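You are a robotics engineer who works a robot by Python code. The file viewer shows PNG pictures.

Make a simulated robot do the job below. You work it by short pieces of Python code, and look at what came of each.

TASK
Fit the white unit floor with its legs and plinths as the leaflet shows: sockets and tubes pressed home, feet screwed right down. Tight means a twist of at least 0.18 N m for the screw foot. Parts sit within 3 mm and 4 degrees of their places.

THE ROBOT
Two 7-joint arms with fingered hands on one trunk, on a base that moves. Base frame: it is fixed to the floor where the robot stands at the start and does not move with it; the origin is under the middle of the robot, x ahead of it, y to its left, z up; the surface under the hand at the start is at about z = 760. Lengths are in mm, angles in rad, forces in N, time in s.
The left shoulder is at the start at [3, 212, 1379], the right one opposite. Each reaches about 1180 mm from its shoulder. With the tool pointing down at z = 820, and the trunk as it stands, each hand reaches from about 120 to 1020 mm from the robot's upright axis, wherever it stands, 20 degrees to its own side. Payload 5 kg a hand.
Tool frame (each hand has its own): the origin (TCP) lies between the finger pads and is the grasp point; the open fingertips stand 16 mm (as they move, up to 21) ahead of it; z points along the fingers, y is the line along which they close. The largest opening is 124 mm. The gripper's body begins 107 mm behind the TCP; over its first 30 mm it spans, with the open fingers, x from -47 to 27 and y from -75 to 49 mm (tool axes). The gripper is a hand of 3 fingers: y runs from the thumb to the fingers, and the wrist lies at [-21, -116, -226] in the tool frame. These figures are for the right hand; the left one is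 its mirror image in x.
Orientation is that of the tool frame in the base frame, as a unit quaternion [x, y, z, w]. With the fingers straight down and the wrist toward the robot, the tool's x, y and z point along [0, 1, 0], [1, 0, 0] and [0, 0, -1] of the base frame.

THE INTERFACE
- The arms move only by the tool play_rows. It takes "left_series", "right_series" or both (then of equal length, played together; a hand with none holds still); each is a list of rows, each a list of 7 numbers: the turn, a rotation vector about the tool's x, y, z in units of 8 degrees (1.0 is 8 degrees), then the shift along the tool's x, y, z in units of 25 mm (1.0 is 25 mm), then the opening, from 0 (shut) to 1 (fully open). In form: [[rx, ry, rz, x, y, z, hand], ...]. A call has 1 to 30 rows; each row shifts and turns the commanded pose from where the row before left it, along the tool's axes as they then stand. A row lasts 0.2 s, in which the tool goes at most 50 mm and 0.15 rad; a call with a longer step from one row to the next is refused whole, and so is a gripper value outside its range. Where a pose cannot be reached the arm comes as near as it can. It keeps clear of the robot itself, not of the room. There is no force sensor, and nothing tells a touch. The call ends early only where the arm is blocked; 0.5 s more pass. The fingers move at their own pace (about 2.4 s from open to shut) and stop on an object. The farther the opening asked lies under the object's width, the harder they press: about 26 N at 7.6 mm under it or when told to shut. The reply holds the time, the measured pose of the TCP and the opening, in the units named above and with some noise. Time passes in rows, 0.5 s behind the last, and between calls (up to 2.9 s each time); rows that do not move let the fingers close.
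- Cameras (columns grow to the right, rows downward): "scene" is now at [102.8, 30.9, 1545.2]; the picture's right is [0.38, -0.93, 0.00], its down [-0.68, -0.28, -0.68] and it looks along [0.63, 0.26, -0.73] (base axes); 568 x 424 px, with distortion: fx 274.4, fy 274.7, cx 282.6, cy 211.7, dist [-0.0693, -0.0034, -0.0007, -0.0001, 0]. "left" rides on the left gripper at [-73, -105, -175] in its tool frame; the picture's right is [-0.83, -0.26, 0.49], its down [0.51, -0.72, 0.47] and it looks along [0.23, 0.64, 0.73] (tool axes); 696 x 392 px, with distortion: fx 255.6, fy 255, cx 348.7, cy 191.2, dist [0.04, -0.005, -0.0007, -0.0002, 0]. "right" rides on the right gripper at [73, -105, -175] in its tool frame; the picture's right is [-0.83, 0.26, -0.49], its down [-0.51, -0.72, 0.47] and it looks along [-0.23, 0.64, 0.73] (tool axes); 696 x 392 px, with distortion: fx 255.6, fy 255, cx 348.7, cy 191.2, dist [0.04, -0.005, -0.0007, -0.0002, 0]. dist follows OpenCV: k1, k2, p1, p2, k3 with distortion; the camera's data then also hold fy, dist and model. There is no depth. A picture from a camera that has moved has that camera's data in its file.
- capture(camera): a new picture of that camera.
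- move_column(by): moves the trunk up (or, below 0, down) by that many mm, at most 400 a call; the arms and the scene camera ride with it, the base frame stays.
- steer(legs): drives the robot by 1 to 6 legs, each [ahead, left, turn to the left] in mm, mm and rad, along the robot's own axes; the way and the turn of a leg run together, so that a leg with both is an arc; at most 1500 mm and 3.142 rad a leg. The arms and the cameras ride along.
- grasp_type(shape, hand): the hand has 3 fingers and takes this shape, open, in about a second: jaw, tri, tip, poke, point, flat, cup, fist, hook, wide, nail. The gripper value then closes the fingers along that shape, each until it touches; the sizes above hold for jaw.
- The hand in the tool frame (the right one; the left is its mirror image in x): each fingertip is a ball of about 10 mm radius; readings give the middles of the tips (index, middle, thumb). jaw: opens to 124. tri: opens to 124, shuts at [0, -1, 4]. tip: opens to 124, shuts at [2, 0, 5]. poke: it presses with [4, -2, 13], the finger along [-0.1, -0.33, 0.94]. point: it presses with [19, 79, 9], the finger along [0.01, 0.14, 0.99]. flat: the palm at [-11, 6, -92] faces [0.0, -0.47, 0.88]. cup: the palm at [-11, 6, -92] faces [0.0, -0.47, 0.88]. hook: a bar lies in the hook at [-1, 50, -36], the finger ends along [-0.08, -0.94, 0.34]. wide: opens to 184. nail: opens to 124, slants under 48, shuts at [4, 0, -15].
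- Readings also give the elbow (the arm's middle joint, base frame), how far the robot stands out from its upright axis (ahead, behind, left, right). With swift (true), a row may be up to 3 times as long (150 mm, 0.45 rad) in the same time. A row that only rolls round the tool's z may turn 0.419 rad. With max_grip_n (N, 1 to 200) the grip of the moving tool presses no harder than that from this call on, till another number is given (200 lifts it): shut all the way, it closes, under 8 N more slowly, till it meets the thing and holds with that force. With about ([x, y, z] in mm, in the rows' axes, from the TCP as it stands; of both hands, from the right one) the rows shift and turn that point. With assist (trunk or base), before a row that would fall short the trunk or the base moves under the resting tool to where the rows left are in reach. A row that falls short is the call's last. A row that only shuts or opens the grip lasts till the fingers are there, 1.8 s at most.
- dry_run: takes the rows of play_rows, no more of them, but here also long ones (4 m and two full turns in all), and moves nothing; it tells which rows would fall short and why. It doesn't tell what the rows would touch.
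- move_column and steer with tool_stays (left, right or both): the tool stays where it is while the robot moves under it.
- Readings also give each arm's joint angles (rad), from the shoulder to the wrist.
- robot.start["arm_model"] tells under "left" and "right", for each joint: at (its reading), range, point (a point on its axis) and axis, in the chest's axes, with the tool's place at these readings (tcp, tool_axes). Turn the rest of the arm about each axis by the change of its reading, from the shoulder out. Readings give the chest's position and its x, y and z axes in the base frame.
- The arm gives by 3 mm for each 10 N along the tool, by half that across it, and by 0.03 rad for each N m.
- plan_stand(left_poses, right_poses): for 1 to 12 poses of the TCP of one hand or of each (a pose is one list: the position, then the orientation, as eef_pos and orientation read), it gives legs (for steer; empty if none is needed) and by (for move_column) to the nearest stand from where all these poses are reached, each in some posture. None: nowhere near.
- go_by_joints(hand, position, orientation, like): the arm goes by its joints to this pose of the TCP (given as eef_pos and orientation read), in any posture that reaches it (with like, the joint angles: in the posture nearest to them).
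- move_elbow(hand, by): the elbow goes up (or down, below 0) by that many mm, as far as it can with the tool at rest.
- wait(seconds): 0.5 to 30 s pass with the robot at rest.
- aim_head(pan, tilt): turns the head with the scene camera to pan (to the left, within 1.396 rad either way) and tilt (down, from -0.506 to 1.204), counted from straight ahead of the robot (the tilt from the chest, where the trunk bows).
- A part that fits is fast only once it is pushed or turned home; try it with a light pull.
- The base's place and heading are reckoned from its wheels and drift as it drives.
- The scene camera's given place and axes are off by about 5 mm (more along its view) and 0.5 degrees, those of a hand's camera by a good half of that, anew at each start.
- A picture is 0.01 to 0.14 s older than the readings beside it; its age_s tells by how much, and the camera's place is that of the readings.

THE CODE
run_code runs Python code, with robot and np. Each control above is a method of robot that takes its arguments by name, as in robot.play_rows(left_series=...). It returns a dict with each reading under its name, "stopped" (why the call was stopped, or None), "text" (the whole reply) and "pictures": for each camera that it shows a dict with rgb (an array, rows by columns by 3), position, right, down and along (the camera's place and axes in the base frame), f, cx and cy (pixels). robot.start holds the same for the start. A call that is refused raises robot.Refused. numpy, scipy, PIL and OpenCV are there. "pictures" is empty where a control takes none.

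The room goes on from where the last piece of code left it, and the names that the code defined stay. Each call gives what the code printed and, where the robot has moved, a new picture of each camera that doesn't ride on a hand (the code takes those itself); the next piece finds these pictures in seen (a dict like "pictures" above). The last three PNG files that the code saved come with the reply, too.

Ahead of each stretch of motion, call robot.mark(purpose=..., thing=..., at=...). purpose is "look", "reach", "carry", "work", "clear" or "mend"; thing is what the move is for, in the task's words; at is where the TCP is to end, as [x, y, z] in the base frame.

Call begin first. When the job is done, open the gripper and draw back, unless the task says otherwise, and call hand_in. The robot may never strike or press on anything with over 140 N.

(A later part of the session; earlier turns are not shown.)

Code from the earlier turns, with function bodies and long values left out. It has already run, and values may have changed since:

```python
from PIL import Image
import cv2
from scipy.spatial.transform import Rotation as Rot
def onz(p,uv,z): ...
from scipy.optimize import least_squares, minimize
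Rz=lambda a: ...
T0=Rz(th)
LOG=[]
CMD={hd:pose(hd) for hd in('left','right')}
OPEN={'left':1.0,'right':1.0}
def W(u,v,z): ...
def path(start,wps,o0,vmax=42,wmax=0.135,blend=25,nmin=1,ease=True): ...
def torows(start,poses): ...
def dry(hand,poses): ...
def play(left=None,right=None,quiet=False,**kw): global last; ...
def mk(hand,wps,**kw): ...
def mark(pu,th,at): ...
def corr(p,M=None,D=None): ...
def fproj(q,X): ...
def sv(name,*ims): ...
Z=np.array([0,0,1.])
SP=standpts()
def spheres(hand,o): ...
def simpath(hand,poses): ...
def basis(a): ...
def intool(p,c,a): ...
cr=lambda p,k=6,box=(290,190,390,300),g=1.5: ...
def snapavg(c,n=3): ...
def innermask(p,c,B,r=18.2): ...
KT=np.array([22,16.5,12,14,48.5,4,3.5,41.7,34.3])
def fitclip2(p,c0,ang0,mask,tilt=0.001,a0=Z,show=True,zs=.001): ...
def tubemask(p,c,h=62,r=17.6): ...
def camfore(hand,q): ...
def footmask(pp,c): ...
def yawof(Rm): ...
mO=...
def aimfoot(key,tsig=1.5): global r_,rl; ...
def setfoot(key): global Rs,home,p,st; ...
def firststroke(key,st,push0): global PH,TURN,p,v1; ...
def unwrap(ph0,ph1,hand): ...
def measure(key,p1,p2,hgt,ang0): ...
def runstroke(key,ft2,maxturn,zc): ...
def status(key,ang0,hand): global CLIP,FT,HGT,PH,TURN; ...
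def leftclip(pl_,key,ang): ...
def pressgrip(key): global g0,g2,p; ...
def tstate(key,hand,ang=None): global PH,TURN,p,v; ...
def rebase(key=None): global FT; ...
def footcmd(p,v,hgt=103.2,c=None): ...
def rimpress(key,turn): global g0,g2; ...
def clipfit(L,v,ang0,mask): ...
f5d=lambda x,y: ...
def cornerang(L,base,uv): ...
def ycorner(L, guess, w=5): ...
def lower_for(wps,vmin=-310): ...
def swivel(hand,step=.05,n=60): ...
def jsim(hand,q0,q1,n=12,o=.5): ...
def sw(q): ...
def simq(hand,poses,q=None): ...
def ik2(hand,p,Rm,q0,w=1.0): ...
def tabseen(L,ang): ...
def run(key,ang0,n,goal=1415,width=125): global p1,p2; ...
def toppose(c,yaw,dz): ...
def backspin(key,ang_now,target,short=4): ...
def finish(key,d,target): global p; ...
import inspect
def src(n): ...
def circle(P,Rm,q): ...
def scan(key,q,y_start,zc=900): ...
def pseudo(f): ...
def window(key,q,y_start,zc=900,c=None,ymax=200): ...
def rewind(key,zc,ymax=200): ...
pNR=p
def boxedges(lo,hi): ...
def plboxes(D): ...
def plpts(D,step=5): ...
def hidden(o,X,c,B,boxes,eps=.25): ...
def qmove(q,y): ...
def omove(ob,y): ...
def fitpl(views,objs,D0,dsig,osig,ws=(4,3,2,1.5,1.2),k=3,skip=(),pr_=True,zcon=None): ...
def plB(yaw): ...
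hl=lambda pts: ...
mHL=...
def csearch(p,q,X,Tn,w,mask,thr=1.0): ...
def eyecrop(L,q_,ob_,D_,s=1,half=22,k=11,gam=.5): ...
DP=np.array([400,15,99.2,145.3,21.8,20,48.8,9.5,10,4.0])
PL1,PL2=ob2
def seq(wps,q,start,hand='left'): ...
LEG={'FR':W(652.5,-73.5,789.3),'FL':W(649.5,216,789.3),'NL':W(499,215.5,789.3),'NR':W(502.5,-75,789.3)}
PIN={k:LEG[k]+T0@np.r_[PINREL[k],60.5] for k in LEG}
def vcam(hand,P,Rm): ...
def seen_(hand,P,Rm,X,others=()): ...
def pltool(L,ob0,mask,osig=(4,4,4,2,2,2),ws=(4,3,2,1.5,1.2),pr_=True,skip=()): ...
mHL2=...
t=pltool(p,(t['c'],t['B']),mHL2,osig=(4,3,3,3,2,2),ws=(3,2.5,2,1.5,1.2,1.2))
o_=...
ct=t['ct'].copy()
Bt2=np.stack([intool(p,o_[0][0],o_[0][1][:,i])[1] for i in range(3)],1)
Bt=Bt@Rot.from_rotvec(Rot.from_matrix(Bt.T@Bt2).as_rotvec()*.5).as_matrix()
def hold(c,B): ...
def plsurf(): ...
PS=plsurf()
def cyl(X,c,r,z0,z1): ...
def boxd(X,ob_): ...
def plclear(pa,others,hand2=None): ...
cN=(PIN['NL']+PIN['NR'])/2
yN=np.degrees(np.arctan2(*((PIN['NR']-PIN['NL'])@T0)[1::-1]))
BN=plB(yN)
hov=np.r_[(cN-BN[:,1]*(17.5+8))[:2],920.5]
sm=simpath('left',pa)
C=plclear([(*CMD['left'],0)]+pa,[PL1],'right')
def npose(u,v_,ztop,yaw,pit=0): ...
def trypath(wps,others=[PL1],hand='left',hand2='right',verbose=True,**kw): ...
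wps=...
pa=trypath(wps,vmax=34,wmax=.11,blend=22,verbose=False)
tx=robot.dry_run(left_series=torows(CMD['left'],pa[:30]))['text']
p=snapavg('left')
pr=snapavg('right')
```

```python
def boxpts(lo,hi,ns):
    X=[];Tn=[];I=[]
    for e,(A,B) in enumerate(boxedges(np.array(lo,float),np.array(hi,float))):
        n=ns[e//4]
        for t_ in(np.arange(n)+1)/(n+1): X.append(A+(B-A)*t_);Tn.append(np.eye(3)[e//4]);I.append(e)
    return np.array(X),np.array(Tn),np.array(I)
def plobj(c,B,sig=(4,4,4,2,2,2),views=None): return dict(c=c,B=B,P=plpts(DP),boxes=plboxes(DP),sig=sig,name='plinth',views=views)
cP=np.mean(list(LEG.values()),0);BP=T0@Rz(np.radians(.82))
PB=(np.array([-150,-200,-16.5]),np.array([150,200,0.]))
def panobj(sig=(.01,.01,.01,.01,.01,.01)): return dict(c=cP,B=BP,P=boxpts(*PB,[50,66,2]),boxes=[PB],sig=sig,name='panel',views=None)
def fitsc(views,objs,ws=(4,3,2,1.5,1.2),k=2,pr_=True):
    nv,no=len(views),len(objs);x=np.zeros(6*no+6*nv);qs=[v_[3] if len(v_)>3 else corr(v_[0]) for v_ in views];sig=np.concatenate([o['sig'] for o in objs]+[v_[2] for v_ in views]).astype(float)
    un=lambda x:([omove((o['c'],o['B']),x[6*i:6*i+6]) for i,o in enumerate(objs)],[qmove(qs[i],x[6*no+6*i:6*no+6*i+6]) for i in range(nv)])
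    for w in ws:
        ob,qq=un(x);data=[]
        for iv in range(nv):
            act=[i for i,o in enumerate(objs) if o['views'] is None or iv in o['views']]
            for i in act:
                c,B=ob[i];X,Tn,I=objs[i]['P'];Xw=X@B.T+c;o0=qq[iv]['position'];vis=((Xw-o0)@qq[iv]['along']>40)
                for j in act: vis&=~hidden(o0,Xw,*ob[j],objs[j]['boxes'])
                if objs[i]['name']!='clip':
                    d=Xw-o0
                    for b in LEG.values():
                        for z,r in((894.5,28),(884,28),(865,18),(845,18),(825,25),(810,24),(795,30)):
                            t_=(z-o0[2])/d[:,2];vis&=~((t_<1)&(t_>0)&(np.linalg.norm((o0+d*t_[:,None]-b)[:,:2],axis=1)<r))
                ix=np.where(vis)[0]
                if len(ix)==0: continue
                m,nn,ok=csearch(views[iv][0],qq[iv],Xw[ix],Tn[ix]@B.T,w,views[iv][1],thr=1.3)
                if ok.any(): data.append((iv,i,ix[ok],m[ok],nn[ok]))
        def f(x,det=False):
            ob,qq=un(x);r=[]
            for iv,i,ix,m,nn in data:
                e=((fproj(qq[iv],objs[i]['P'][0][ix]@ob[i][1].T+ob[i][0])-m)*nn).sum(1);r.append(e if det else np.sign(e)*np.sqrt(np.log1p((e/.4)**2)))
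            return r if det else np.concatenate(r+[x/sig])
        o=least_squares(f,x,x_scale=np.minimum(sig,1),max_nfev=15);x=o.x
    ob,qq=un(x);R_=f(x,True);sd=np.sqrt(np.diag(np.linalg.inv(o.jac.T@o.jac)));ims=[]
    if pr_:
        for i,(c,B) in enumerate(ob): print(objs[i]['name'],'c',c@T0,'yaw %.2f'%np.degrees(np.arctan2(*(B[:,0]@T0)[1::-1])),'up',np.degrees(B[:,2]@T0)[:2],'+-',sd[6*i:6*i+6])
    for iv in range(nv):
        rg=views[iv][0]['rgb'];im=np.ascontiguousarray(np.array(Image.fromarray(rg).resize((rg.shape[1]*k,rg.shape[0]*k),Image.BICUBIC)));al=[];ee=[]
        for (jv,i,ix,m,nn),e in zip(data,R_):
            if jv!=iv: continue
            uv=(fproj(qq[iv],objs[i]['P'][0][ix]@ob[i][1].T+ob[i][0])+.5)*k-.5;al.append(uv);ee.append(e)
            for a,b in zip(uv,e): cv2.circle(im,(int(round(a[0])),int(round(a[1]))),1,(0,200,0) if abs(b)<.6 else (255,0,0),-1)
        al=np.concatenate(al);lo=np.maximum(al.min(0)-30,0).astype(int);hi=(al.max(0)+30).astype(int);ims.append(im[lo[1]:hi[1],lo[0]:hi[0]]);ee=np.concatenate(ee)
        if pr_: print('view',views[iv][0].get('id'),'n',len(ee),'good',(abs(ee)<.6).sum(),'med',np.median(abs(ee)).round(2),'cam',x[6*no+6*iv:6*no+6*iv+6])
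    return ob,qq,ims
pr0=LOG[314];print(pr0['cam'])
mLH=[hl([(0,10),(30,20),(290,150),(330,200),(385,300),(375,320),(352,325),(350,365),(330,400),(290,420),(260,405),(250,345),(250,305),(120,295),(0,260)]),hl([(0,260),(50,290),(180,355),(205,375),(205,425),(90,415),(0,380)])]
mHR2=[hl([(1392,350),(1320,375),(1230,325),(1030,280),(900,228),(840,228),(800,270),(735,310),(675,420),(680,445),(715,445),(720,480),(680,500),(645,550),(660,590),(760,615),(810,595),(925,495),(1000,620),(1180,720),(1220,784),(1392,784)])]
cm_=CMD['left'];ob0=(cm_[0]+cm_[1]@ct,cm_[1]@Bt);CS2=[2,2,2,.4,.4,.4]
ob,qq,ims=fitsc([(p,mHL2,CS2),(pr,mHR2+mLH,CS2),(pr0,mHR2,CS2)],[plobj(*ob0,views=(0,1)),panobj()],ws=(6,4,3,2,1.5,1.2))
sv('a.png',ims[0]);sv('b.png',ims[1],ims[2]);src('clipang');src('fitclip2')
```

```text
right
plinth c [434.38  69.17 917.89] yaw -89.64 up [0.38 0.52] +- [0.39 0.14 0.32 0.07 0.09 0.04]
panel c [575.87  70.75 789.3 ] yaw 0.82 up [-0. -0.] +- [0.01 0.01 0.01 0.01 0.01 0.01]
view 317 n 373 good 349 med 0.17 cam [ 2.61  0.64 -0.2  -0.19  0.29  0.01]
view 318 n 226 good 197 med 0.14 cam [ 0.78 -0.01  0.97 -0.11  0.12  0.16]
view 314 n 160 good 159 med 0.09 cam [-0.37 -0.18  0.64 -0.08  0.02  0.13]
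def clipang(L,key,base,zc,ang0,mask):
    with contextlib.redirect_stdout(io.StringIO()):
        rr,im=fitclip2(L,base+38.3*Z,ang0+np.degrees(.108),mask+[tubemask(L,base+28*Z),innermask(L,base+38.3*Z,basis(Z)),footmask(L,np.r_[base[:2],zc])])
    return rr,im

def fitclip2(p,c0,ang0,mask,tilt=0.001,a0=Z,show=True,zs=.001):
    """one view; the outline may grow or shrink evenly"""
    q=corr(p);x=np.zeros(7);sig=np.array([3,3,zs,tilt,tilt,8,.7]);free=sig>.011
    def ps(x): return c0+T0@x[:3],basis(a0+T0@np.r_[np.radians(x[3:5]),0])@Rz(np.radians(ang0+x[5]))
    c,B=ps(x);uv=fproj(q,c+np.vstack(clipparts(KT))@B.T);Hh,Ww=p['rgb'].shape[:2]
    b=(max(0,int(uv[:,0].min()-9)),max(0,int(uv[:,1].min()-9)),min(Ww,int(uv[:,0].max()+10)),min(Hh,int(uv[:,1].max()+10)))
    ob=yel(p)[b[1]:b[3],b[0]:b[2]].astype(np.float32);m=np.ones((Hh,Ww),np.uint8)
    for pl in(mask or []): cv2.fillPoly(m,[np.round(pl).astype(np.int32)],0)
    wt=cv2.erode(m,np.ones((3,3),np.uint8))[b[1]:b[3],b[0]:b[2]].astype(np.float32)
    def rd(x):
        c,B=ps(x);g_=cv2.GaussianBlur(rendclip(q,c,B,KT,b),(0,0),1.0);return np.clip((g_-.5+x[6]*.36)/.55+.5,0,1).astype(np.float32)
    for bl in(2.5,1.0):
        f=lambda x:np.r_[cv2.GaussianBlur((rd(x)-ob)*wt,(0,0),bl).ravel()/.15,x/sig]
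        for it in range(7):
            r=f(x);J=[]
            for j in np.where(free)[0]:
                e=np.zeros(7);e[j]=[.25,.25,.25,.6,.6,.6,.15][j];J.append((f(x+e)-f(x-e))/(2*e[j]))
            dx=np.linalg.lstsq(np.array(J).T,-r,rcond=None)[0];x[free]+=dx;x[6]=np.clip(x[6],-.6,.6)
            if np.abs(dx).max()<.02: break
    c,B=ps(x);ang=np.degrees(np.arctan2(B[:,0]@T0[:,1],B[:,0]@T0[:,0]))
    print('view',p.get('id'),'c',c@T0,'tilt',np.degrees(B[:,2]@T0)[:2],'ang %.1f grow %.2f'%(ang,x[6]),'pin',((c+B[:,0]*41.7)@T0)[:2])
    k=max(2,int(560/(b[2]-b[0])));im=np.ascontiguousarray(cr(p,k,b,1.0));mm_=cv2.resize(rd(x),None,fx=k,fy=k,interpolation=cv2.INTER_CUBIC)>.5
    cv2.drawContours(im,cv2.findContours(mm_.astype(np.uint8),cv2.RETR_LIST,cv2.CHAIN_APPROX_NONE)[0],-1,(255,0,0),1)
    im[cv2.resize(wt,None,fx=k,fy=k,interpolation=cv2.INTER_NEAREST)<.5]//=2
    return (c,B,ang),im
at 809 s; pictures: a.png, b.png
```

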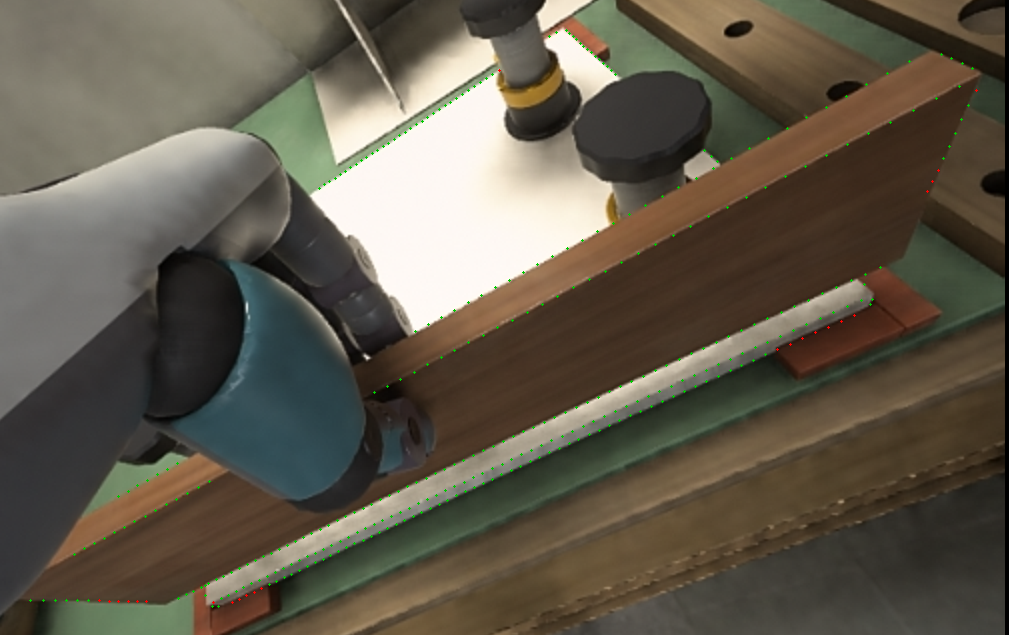

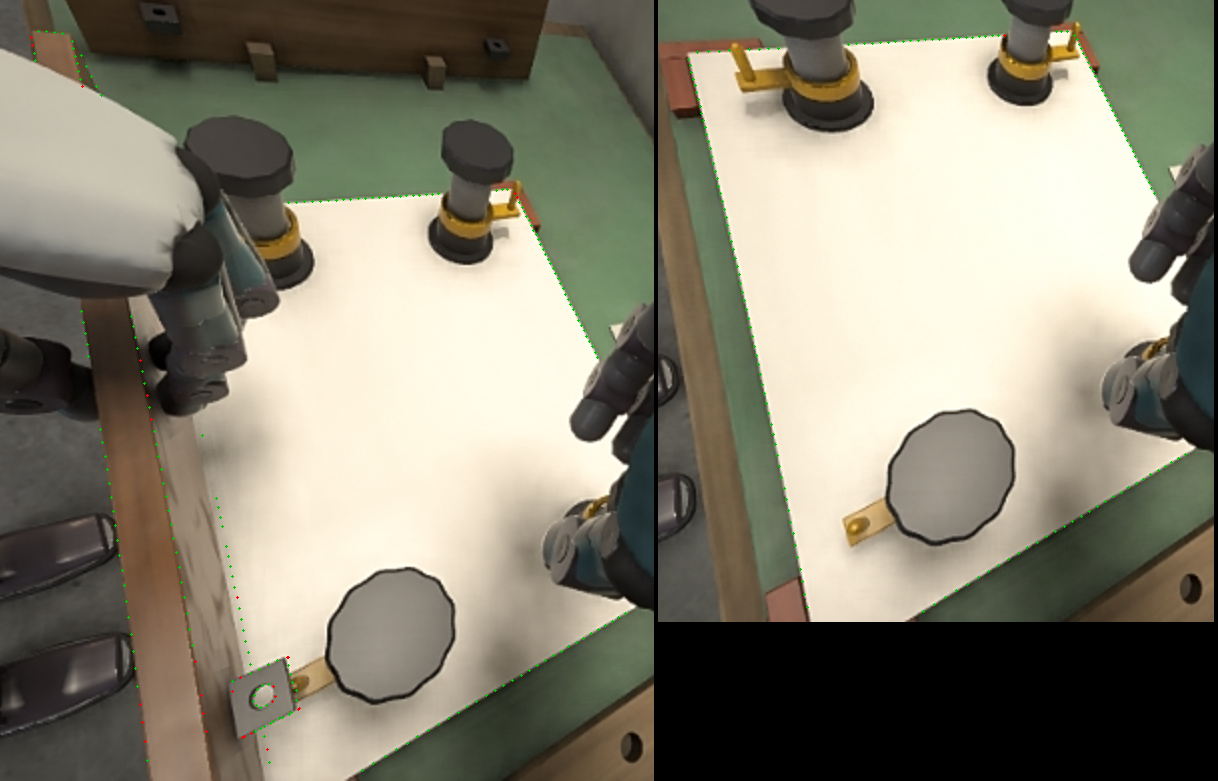

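```python
def asq(L,q):
    L2=dict(L);L2['fixq']=q;return L2
_corr=corr
def corr(p,M=None,D=None): return p['fixq'] if 'fixq' in p else _corr(p,M,D)
D3,o3,ims,q3=fitpl([(asq(p,qq[0]),mHL2,[.7,.7,.7,.12,.12,.12]),(asq(pr,qq[1]),mHR2+mLH,[.7,.7,.7,.12,.12,.12])],[ob[0]],DP,[1,.5,3,1,1,1,2,1,1,.5],[3,3,3,1,1,1],ws=(4,3,2,1.5,1.2,1.2),k=2)
sv('a.png',ims[0]);sv('b.png',eyecrop(pr,q3[1],o3[0],D3,s=1,half=28,k=12,gam=1.6),cr(pr0,12,(180,320,236,376),1.),cr(pr0,12,(125,85,181,141),1.))
print(KT);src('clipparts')
```

```text
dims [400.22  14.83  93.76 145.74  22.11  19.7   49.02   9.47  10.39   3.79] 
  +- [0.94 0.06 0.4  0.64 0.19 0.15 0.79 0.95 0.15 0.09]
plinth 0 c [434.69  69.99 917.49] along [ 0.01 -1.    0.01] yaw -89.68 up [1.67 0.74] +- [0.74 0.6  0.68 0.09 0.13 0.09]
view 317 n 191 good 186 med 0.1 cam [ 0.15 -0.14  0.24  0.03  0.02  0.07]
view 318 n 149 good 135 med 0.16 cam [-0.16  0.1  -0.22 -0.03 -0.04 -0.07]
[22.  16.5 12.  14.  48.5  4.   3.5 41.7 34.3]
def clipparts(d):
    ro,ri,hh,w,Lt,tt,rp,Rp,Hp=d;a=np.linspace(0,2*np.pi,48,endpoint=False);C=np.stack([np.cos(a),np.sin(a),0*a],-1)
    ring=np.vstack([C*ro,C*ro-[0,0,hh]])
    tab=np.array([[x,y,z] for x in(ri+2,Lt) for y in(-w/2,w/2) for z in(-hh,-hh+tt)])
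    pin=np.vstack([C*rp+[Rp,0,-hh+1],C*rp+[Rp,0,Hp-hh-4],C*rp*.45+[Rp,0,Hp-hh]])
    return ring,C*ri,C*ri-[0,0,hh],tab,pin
at 809 s; pictures: a.png
```

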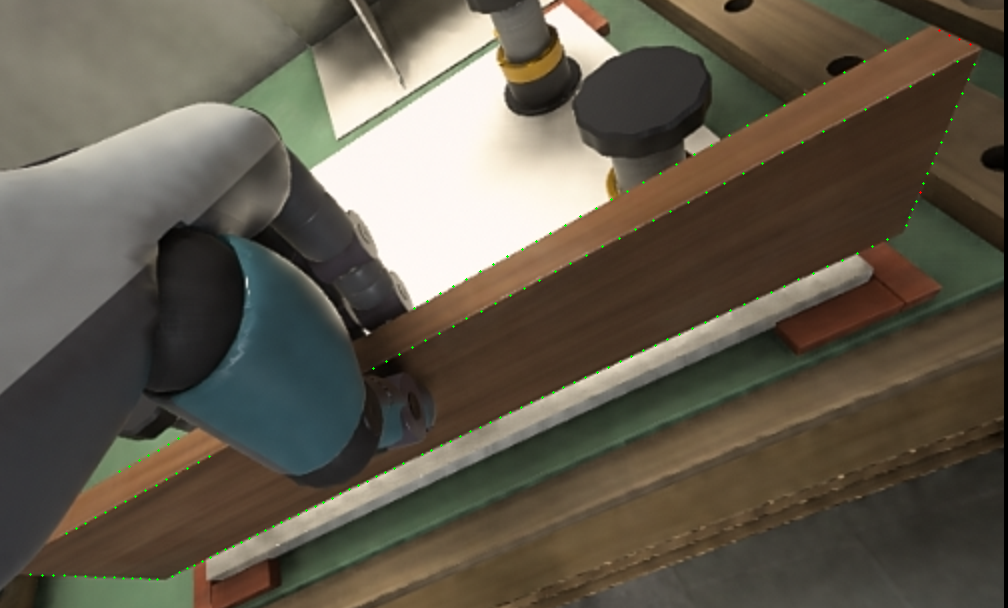

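```python
D4,o4,_,_=fitpl([(LOG[315],mHL2,[1e-3]*6)],[(t['c'],t['B'])],D3,[.01,.01,3,.01,.01,.01,.01,.01,.01,.01+1e-3],[3,3,3,2,2,2],ws=(4,3,2,1.5,1.2,1.2),k=2)
DP=np.array([400,14.9,94.3,145.4,22,19.8,48.9,9.5,10.1,3.9]);PS=plsurf()
ob,qq,ims=fitsc([(p,mHL2,CS2),(pr,mHR2+mLH,CS2),(pr0,mHR2,CS2)],[plobj(*o3[0],views=(0,1)),panobj()],ws=(4,3,2,1.5,1.2,1.2))
sv('a.png',ims[0])
P0q=asq(pr0,qq[2])
cl={}
for k_,a0 in(('NL',-177.5),('NR',-176.4),('FL',2.3)):
    rr,im=fitclip2(P0q,LEG[k_]+38.3*Z,a0+np.degrees(.108),[tubemask(P0q,LEG[k_]+28*Z),innermask(P0q,LEG[k_]+38.3*Z,basis(Z)),footmask(P0q,np.r_[LEG[k_][:2],892.6])]);cl[k_]=(rr,im)
sv('b.png',cl['NL'][1],cl['NR'][1])
sv('c.png',np.hstack([cr(pr,12,(160,320,216,376),1.),cr(pr0,12,(180,320,236,376),1.)]))
```

```text
dims [400.22  14.83  94.59 145.74  22.11  19.7   49.02   9.47  10.39   3.79] 
  +- [0.01 0.01 0.37 0.01 0.01 0.01 0.01 0.01 0.01 0.01]
plinth 0 c [618.46 524.07 904.68] along [-1.   -0.01 -0.03] yaw -179.25 up [-1.64  0.3 ] +- [0.41 0.13 0.2  0.1  0.1  0.05]
view 315 n 190 good 185 med 0.1 cam [-0.  0.  0. -0.  0. -0.]
plinth c [434.69  69.33 917.75] yaw -89.68 up [1.64 0.63] +- [0.37 0.13 0.32 0.07 0.08 0.04]
panel c [575.87  70.75 789.3 ] yaw 0.82 up [-0.  0.] +- [0.01 0.01 0.01 0.01 0.01 0.01]
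view 317 n 381 good 362 med 0.1 cam [ 2.82  0.36  0.38 -0.16  0.36  0.03]
view 318 n 237 good 224 med 0.1 cam [ 0.59 -0.96 -0.02  0.03  0.08  0.1 ]
view 314 n 160 good 159 med 0.1 cam [-0.35 -0.19  0.65 -0.08  0.03  0.13]
view 314 c [498.94 214.35 827.6 ] tilt [0. 0.] ang 178.3 grow -0.48 pin [457.25 215.56]
view 314 c [495.22 -70.44 827.6 ] tilt [0. 0.] ang -167.6 grow -0.60 pin [454.49 -79.37]
view 314 c [650.06 217.34 827.6 ] tilt [0. 0.] ang 4.0 grow -0.13 pin [691.65 220.25]
at 809 s; pictures: a.png, b.png, c.png
```

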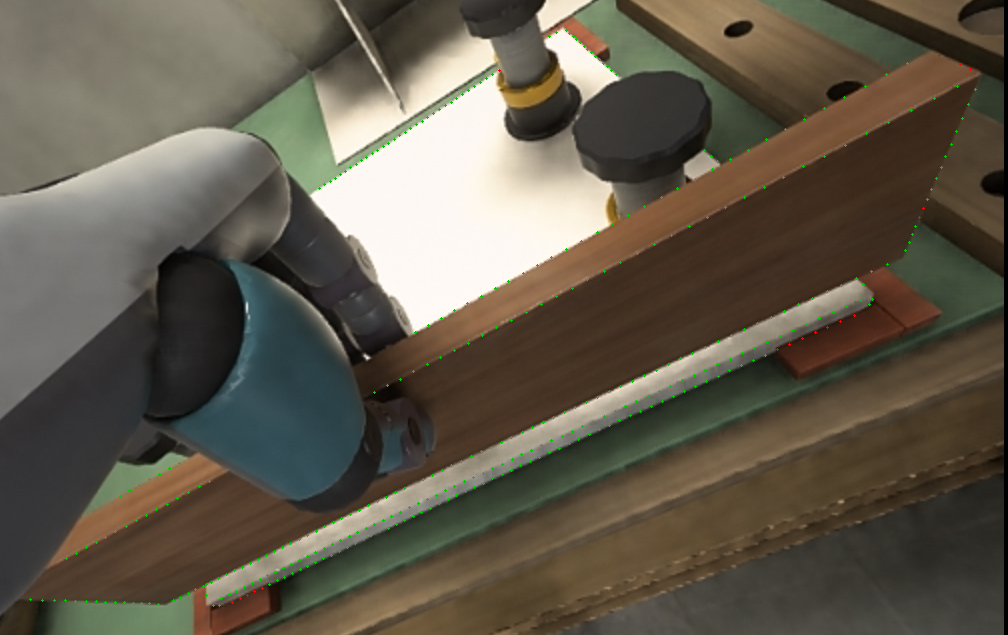

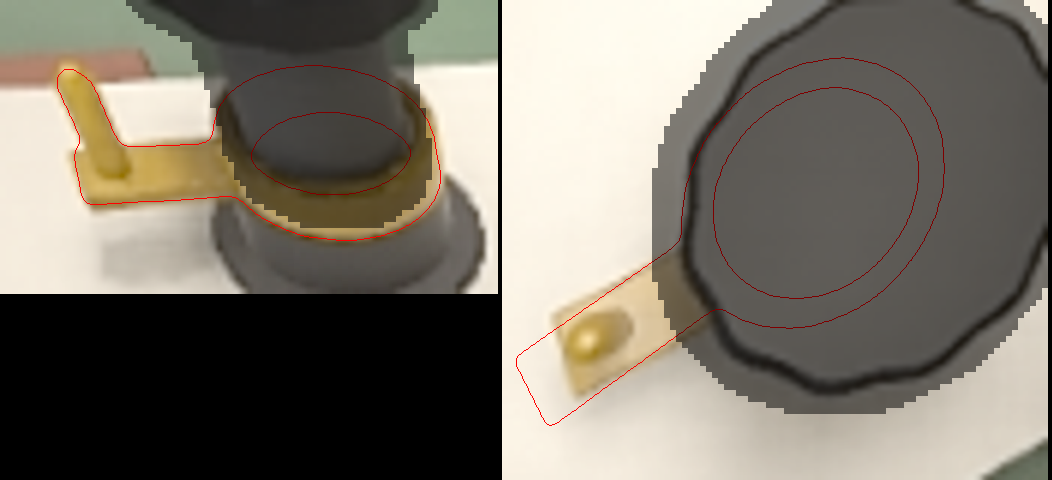

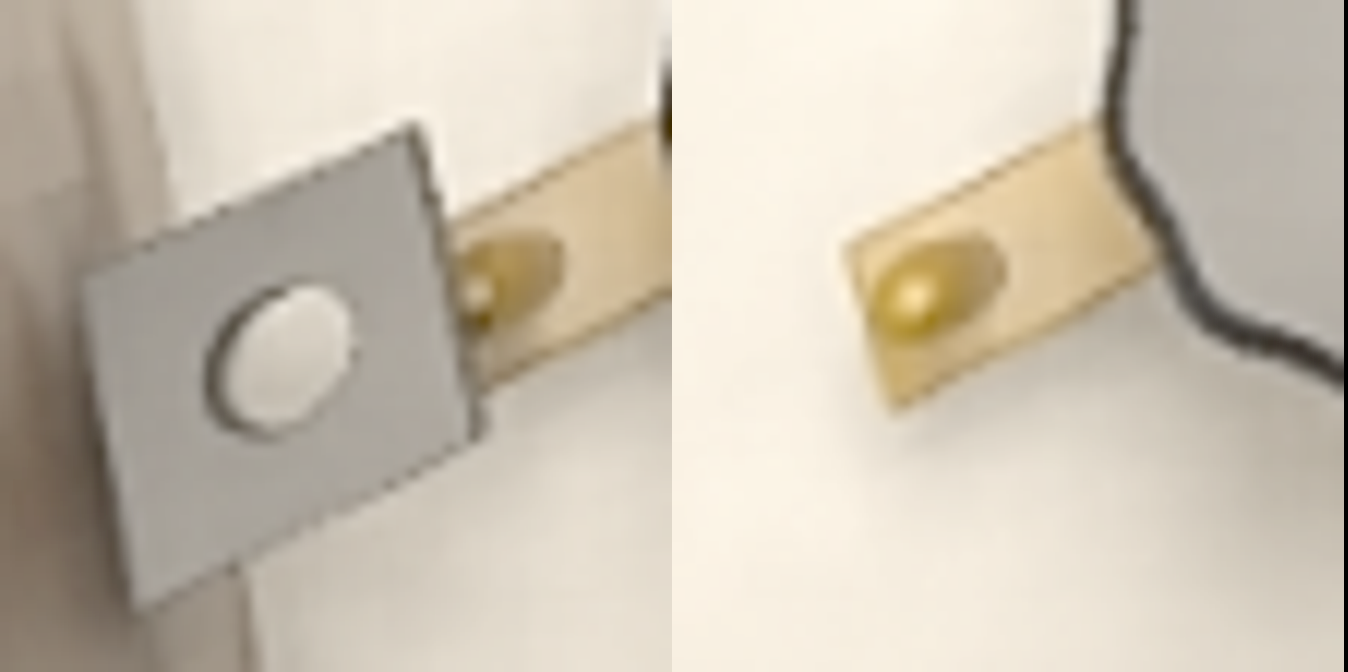

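```python
for nm,uv,z in(('corner1',(193.8,339.8),819.6),('corner2',(197.9,353.7),819.6),('pin base',(203.9,342.2),819.6),('pin tip',(199.5,344.5),848)):
    print(nm,onz(qq[2],uv,z)@T0)
def panq(L,mask,extra=[]):
    ob_,q_,im=fitsc([(L,mask,CS2)],[panobj()]+extra,ws=(6,4,3,2,1.5,1.2),pr_=False);return asq(L,q_[0]),im[0]
ims=[]
for i,ms,ks_ in((311,mHL,('NL','NR','FL')),(313,mHL,('NL','FL')),(257,mHR2+mO,('NL',)),(pNR['id'],mHR2+mO,('NR',))):
    Lq,im=panq(LOG[i],ms)
    for k_ in ks_:
        a0={'NL':-178,'NR':-176.4,'FL':2.3}[k_]
        rr,im=fitclip2(Lq,LEG[k_]+38.3*Z,a0+np.degrees(.108),ms+[tubemask(Lq,LEG[k_]+28*Z),innermask(Lq,LEG[k_]+38.3*Z,basis(Z)),footmask(Lq,np.r_[LEG[k_][:2],892.6])])
        if k_!='FL': ims.append(im)
sv('a.png',*ims[:3]);sv('b.png',*ims[3:])
```

```text
corner1 [453.15 -70.57 819.6 ]
corner2 [454.11 -84.37 819.6 ]
pin base [460.84 -76.91 819.6 ]
pin tip [459.86 -77.62 848.  ]
view 311 c [498.71 211.38 827.6 ] tilt [0. 0.] ang -175.2 grow -0.59 pin [457.16 207.91]
view 311 c [502.07 -87.64 827.6 ] tilt [0. 0.] ang -179.3 grow 0.60 pin [460.37 -88.17]
view 311 c [649.64 216.97 827.6 ] tilt [0. 0.] ang -5.2 grow -0.45 pin [691.17 213.21]
view 313 c [498.41 207.62 827.6 ] tilt [0. 0.] ang -177.5 grow -0.38 pin [456.75 205.78]
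view 313 c [651.48 208.92 827.6 ] tilt [0. 0.] ang 2.9 grow -0.31 pin [693.12 211.02]
view 257 c [500.27 215.22 827.6 ] tilt [0. 0.] ang -176.5 grow -0.11 pin [458.65 212.69]
view 310 c [502.83 -76.37 827.6 ] tilt [0. 0.] ang -176.6 grow -0.24 pin [461.2  -78.86]
at 809 s; pictures: a.png, b.png
```

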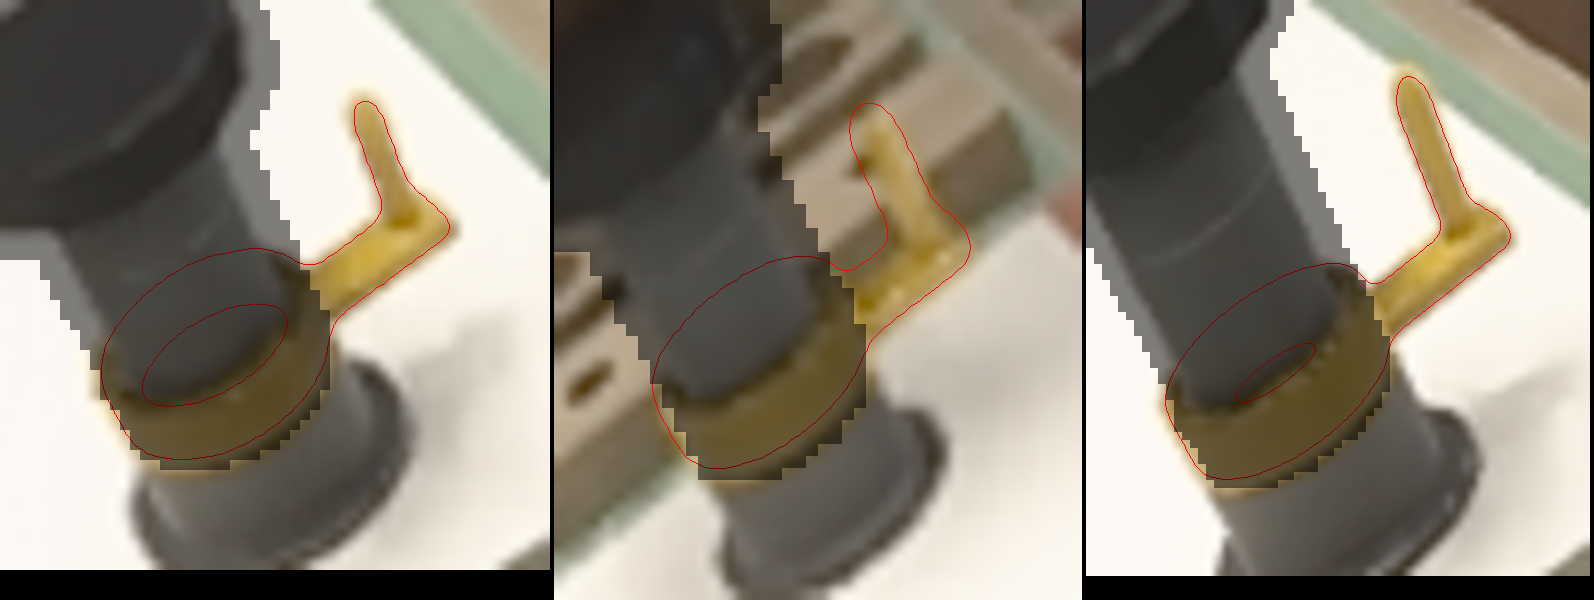

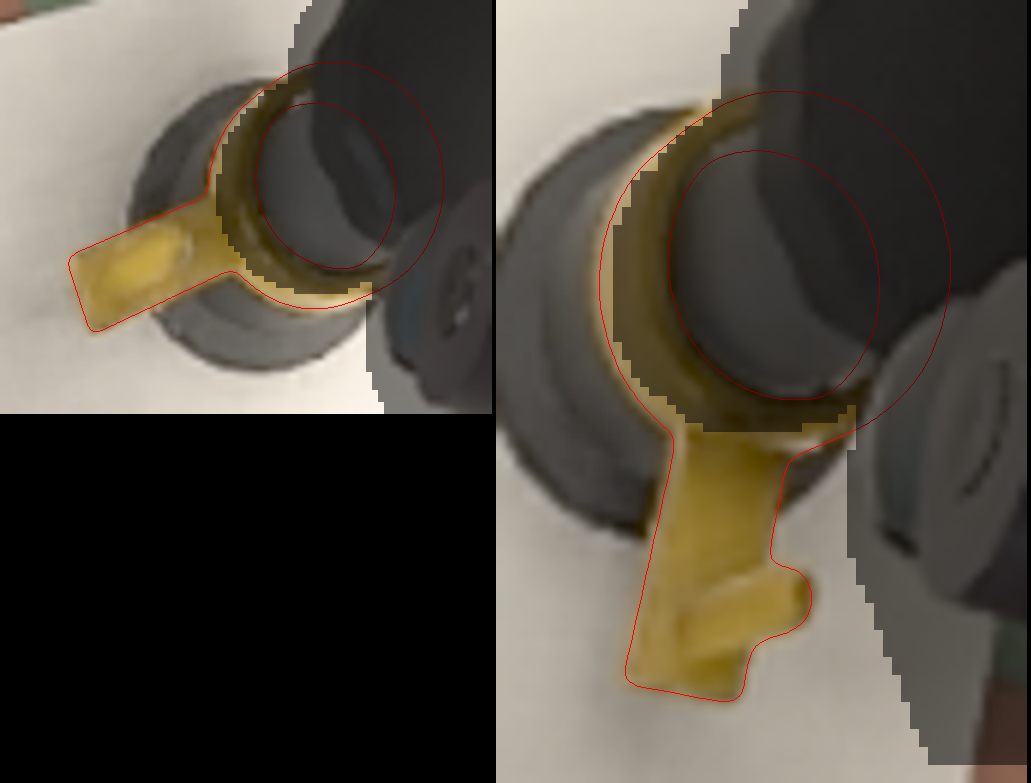

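```python
PIN['NL']=W(457.2,213.3,849.9);PIN['NR']=W(460.1,-77.6,849.9)
def target(a,b,ztop):
    x_=(PIN[b]-PIN[a]);x_/=np.linalg.norm(x_);B=np.stack([x_,np.cross(Z,x_),Z],1);return np.r_[((PIN[a]+PIN[b])/2-B[:,1]*(DP[1]/2+DP[8]))[:2],ztop],B
def moveto(hand,ob_,tg):
    P_,Rm=CMD[hand];Q=tg[1]@ob_[1].T;return tg[0]+Q@(P_-ob_[0]),Q@Rm
def holes(ob_,dz=None): return [ob_[0]+ob_[1]@np.array([s*DP[3],DP[1]/2+DP[8],-DP[6]-(DP[7] if dz is None else dz)]) for s in(-1,1)]
hh=holes(ob[0],0)[1];print('model hole',hh@T0,'seen',onz(qq[1],(183.1,349.5),hh[2])@T0)
tg=target('NL','NR',911.8);g1=moveto('left',ob[0],tg);print(tg[0]@T0,(g1[0]-CMD['left'][0])@T0)
play(left=mk('left',[(*g1,0)],vmax=4,wmax=.012))
p=snapavg('left');pr=snapavg('right')
def lookpl(ob0,a,b,ms):
    ob,qq,ims=fitsc([(p,ms[0],CS2),(pr,ms[1],CS2)],[plobj(*ob0),panobj()],ws=(4,3,2,1.5,1.2,1.2))
    print('eye bottoms minus pin tips',[((h_-PIN[k_])@T0).round(1) for h_,k_ in zip(holes(ob[0]),(a,b))]);return ob,qq,ims
ob,qq,ims=lookpl(tg,'NL','NR',(mHL2,mHR2+mLH))
sv('a.png',ims[0]);sv('b.png',cr(pr,12,(170,316,226,372),1.),ims[1])
```

```text
model hole [451.65 -76.51 869.95] seen [451.59 -76.61 869.95]
[441.1   67.68 911.8 ] [ 6.95 -1.44 -5.95]
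left t 810.7 tcp [441.48  65.9  892.9 ] err [-1.05  0.67 -0.4 ] rot [ 0.17  0.34 -0.22] w 7.5 
   elbow [191.67 468.97 920.3 ] q [0.347, 0.197, -1.112, 2.206, -0.318, -1.806, 1.033] chest [28.9, 198.3, 1381.1]  
plinth c [440.38  67.96 912.26] yaw -89.74 up [-0.09 -0.02] +- [0.36 0.13 0.28 0.06 0.08 0.04]
panel c [575.87  70.75 789.3 ] yaw 0.82 up [-0.  0.] +- [0.01 0.01 0.01 0.01 0.01 0.01]
view 319 n 372 good 364 med 0.1 cam [ 2.2   0.43 -1.19 -0.08  0.32  0.19]
view 320 n 242 good 216 med 0.1 cam [ 0.31 -1.55 -0.6   0.11  0.04  0.15]
eye bottoms minus pin tips [array([0.2, 0.2, 4. ]), array([-1.4,  0.3,  3.9])]
at 811 s; pictures: scene, a.png, b.png
```

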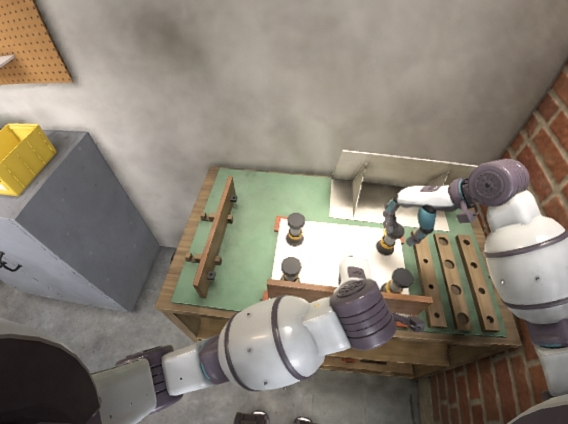

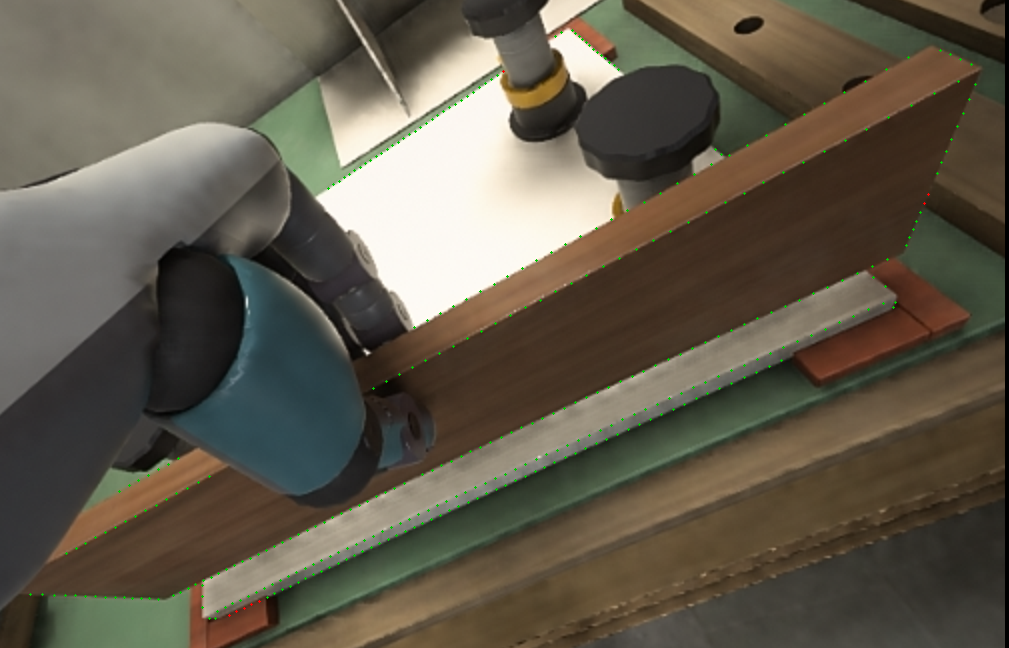

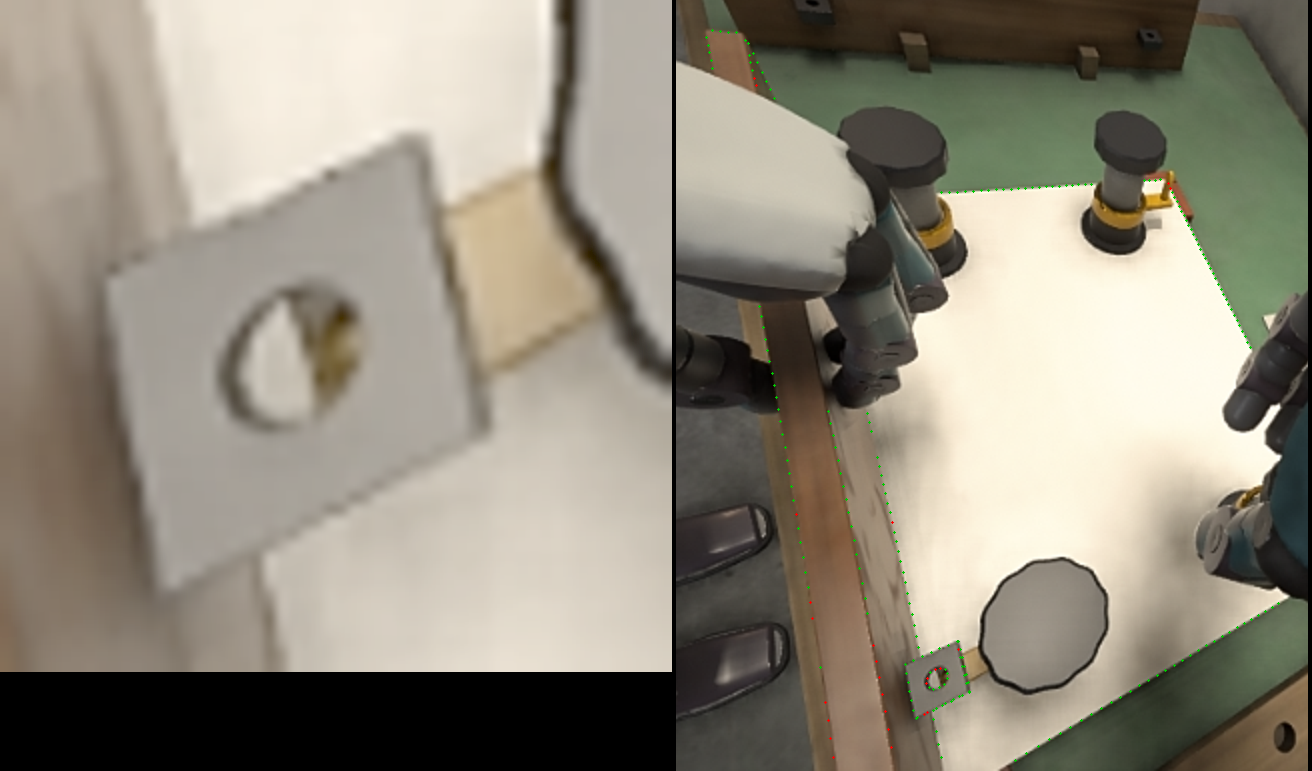

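```python
tg=target('NL','NR',911.0);g1=moveto('left',ob[0],(tg[0]+T0@np.array([.1,0,0]),tg[1]))
mark("work","plinth",g1[0]-30*Z)
pa=[(*g1,0),(g1[0]-1*Z,g1[1],0)]+path((g1[0]-1*Z,g1[1]),[(g1[0]-14*Z,g1[1],0)],0,vmax=2.2,ease=False)
play(left=pa)
p=snapavg('left');pr=snapavg('right')
ob,qq,ims=lookpl((tg[0]-14*Z,tg[1]),'NL','NR',(mHL2,mHR2+mLH))
sv('a.png',ims[0]);sv('b.png',cr(pr,12,(170,316,226,372),1.),ims[1])
```

```text
left t 812.7 tcp [442.9   63.23 877.9 ] err [-0.44 -1.72 -0.14] rot [0.18 0.26 0.03] w 7.1 
   elbow [186.54 469.03 918.5 ] q [0.333, 0.202, -1.115, 2.178, -0.328, -1.775, 1.051] chest [29.0, 198.2, 1381.1]  
plinth c [441.47  66.58 896.88] yaw -89.34 up [0.06 0.26] +- [0.34 0.12 0.29 0.07 0.08 0.04]
panel c [575.87  70.75 789.3 ] yaw 0.82 up [-0.  0.] +- [0.01 0.01 0.01 0.01 0.01 0.01]
view 321 n 374 good 365 med 0.1 cam [ 2.85  0.82 -0.32 -0.14  0.27  0.16]
view 322 n 242 good 212 med 0.11 cam [ 0.59 -1.14 -0.26  0.05  0.08  0.13]
eye bottoms minus pin tips [array([  0.1,  -1.4, -12.1]), array([  0.5,  -1.3, -10.8])]
at 813 s; pictures: scene, a.png, b.png
```

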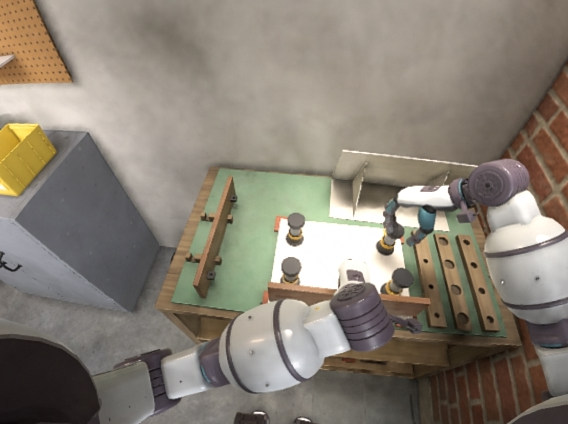

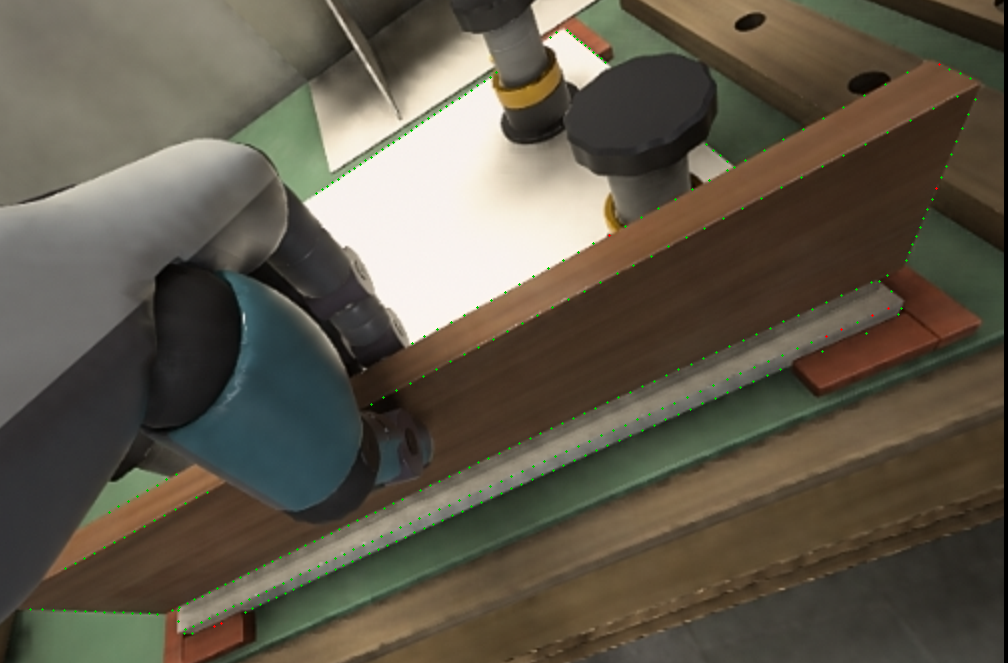

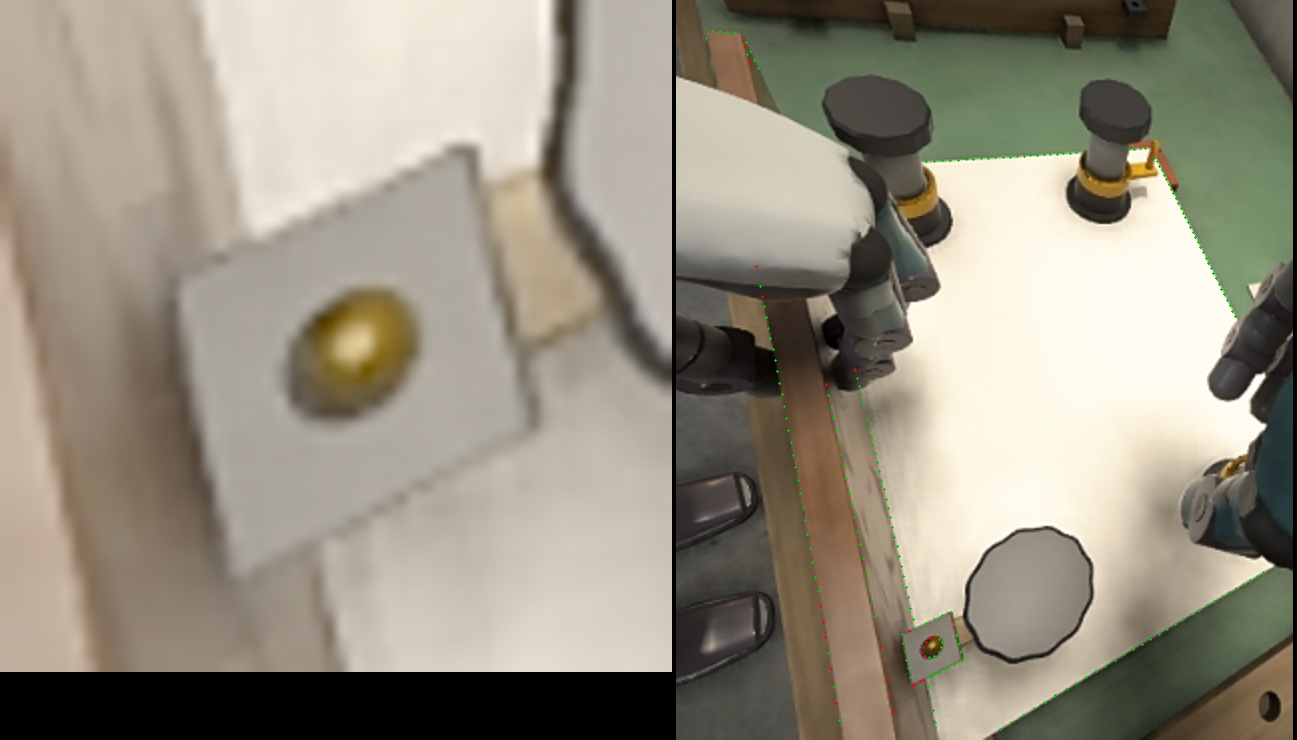

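```python
idealN=(cP+BP@np.array([-134.3,0,DP[2]]),plB(270.82));print(idealN[0]@T0)
g1=moveto('left',ob[0],(idealN[0]+T0@np.array([-.2,.6,0]),plB(270.75)));print((g1[0]-CMD['left'][0])@T0)
pa=path(CMD['left'],[(g1[0]+4*Z,g1[1],0),(g1[0]-3*Z,g1[1],0)],0,vmax=2.4,blend=1,ease=False)
play(left=pa)
p=snapavg('left');pr=snapavg('right')
ob,qq,ims=lookpl(idealN,'NL','NR',(mHL2,mHR2+mLH))
sv('a.png',ims[0]);sv('b.png',cr(pr,12,(170,316,226,372),1.),ims[1])
```

```text
[441.59  68.83 883.6 ]
[ -0.06   2.94 -13.28]
left t 814.3 tcp [441.88  67.76 864.5 ] err [-1.39 -0.12  2.74] rot [-0.16  0.24 -0.06] w 7.2 
   elbow [178.22 477.57 917.2 ] q [0.319, 0.216, -1.115, 2.162, -0.333, -1.742, 1.061] chest [28.3, 197.1, 1381.6]  
plinth c [440.43  69.97 883.13] yaw -89.37 up [-0.08  0.05] +- [0.36 0.15 0.3  0.11 0.08 0.05]
panel c [575.87  70.75 789.3 ] yaw 0.82 up [-0.  0.] +- [0.01 0.01 0.01 0.01 0.01 0.01]
view 323 n 300 good 281 med 0.11 cam [ 1.85 -0.56 -0.8  -0.09  0.2   0.05]
view 324 n 207 good 169 med 0.1 cam [-0.14 -1.35 -0.27  0.08  0.05  0.1 ]
eye bottoms minus pin tips [array([ -0.8,   2.2, -25.3]), array([ -0.4,   2.3, -25. ])]
at 814 s; pictures: scene, a.png, b.png
```

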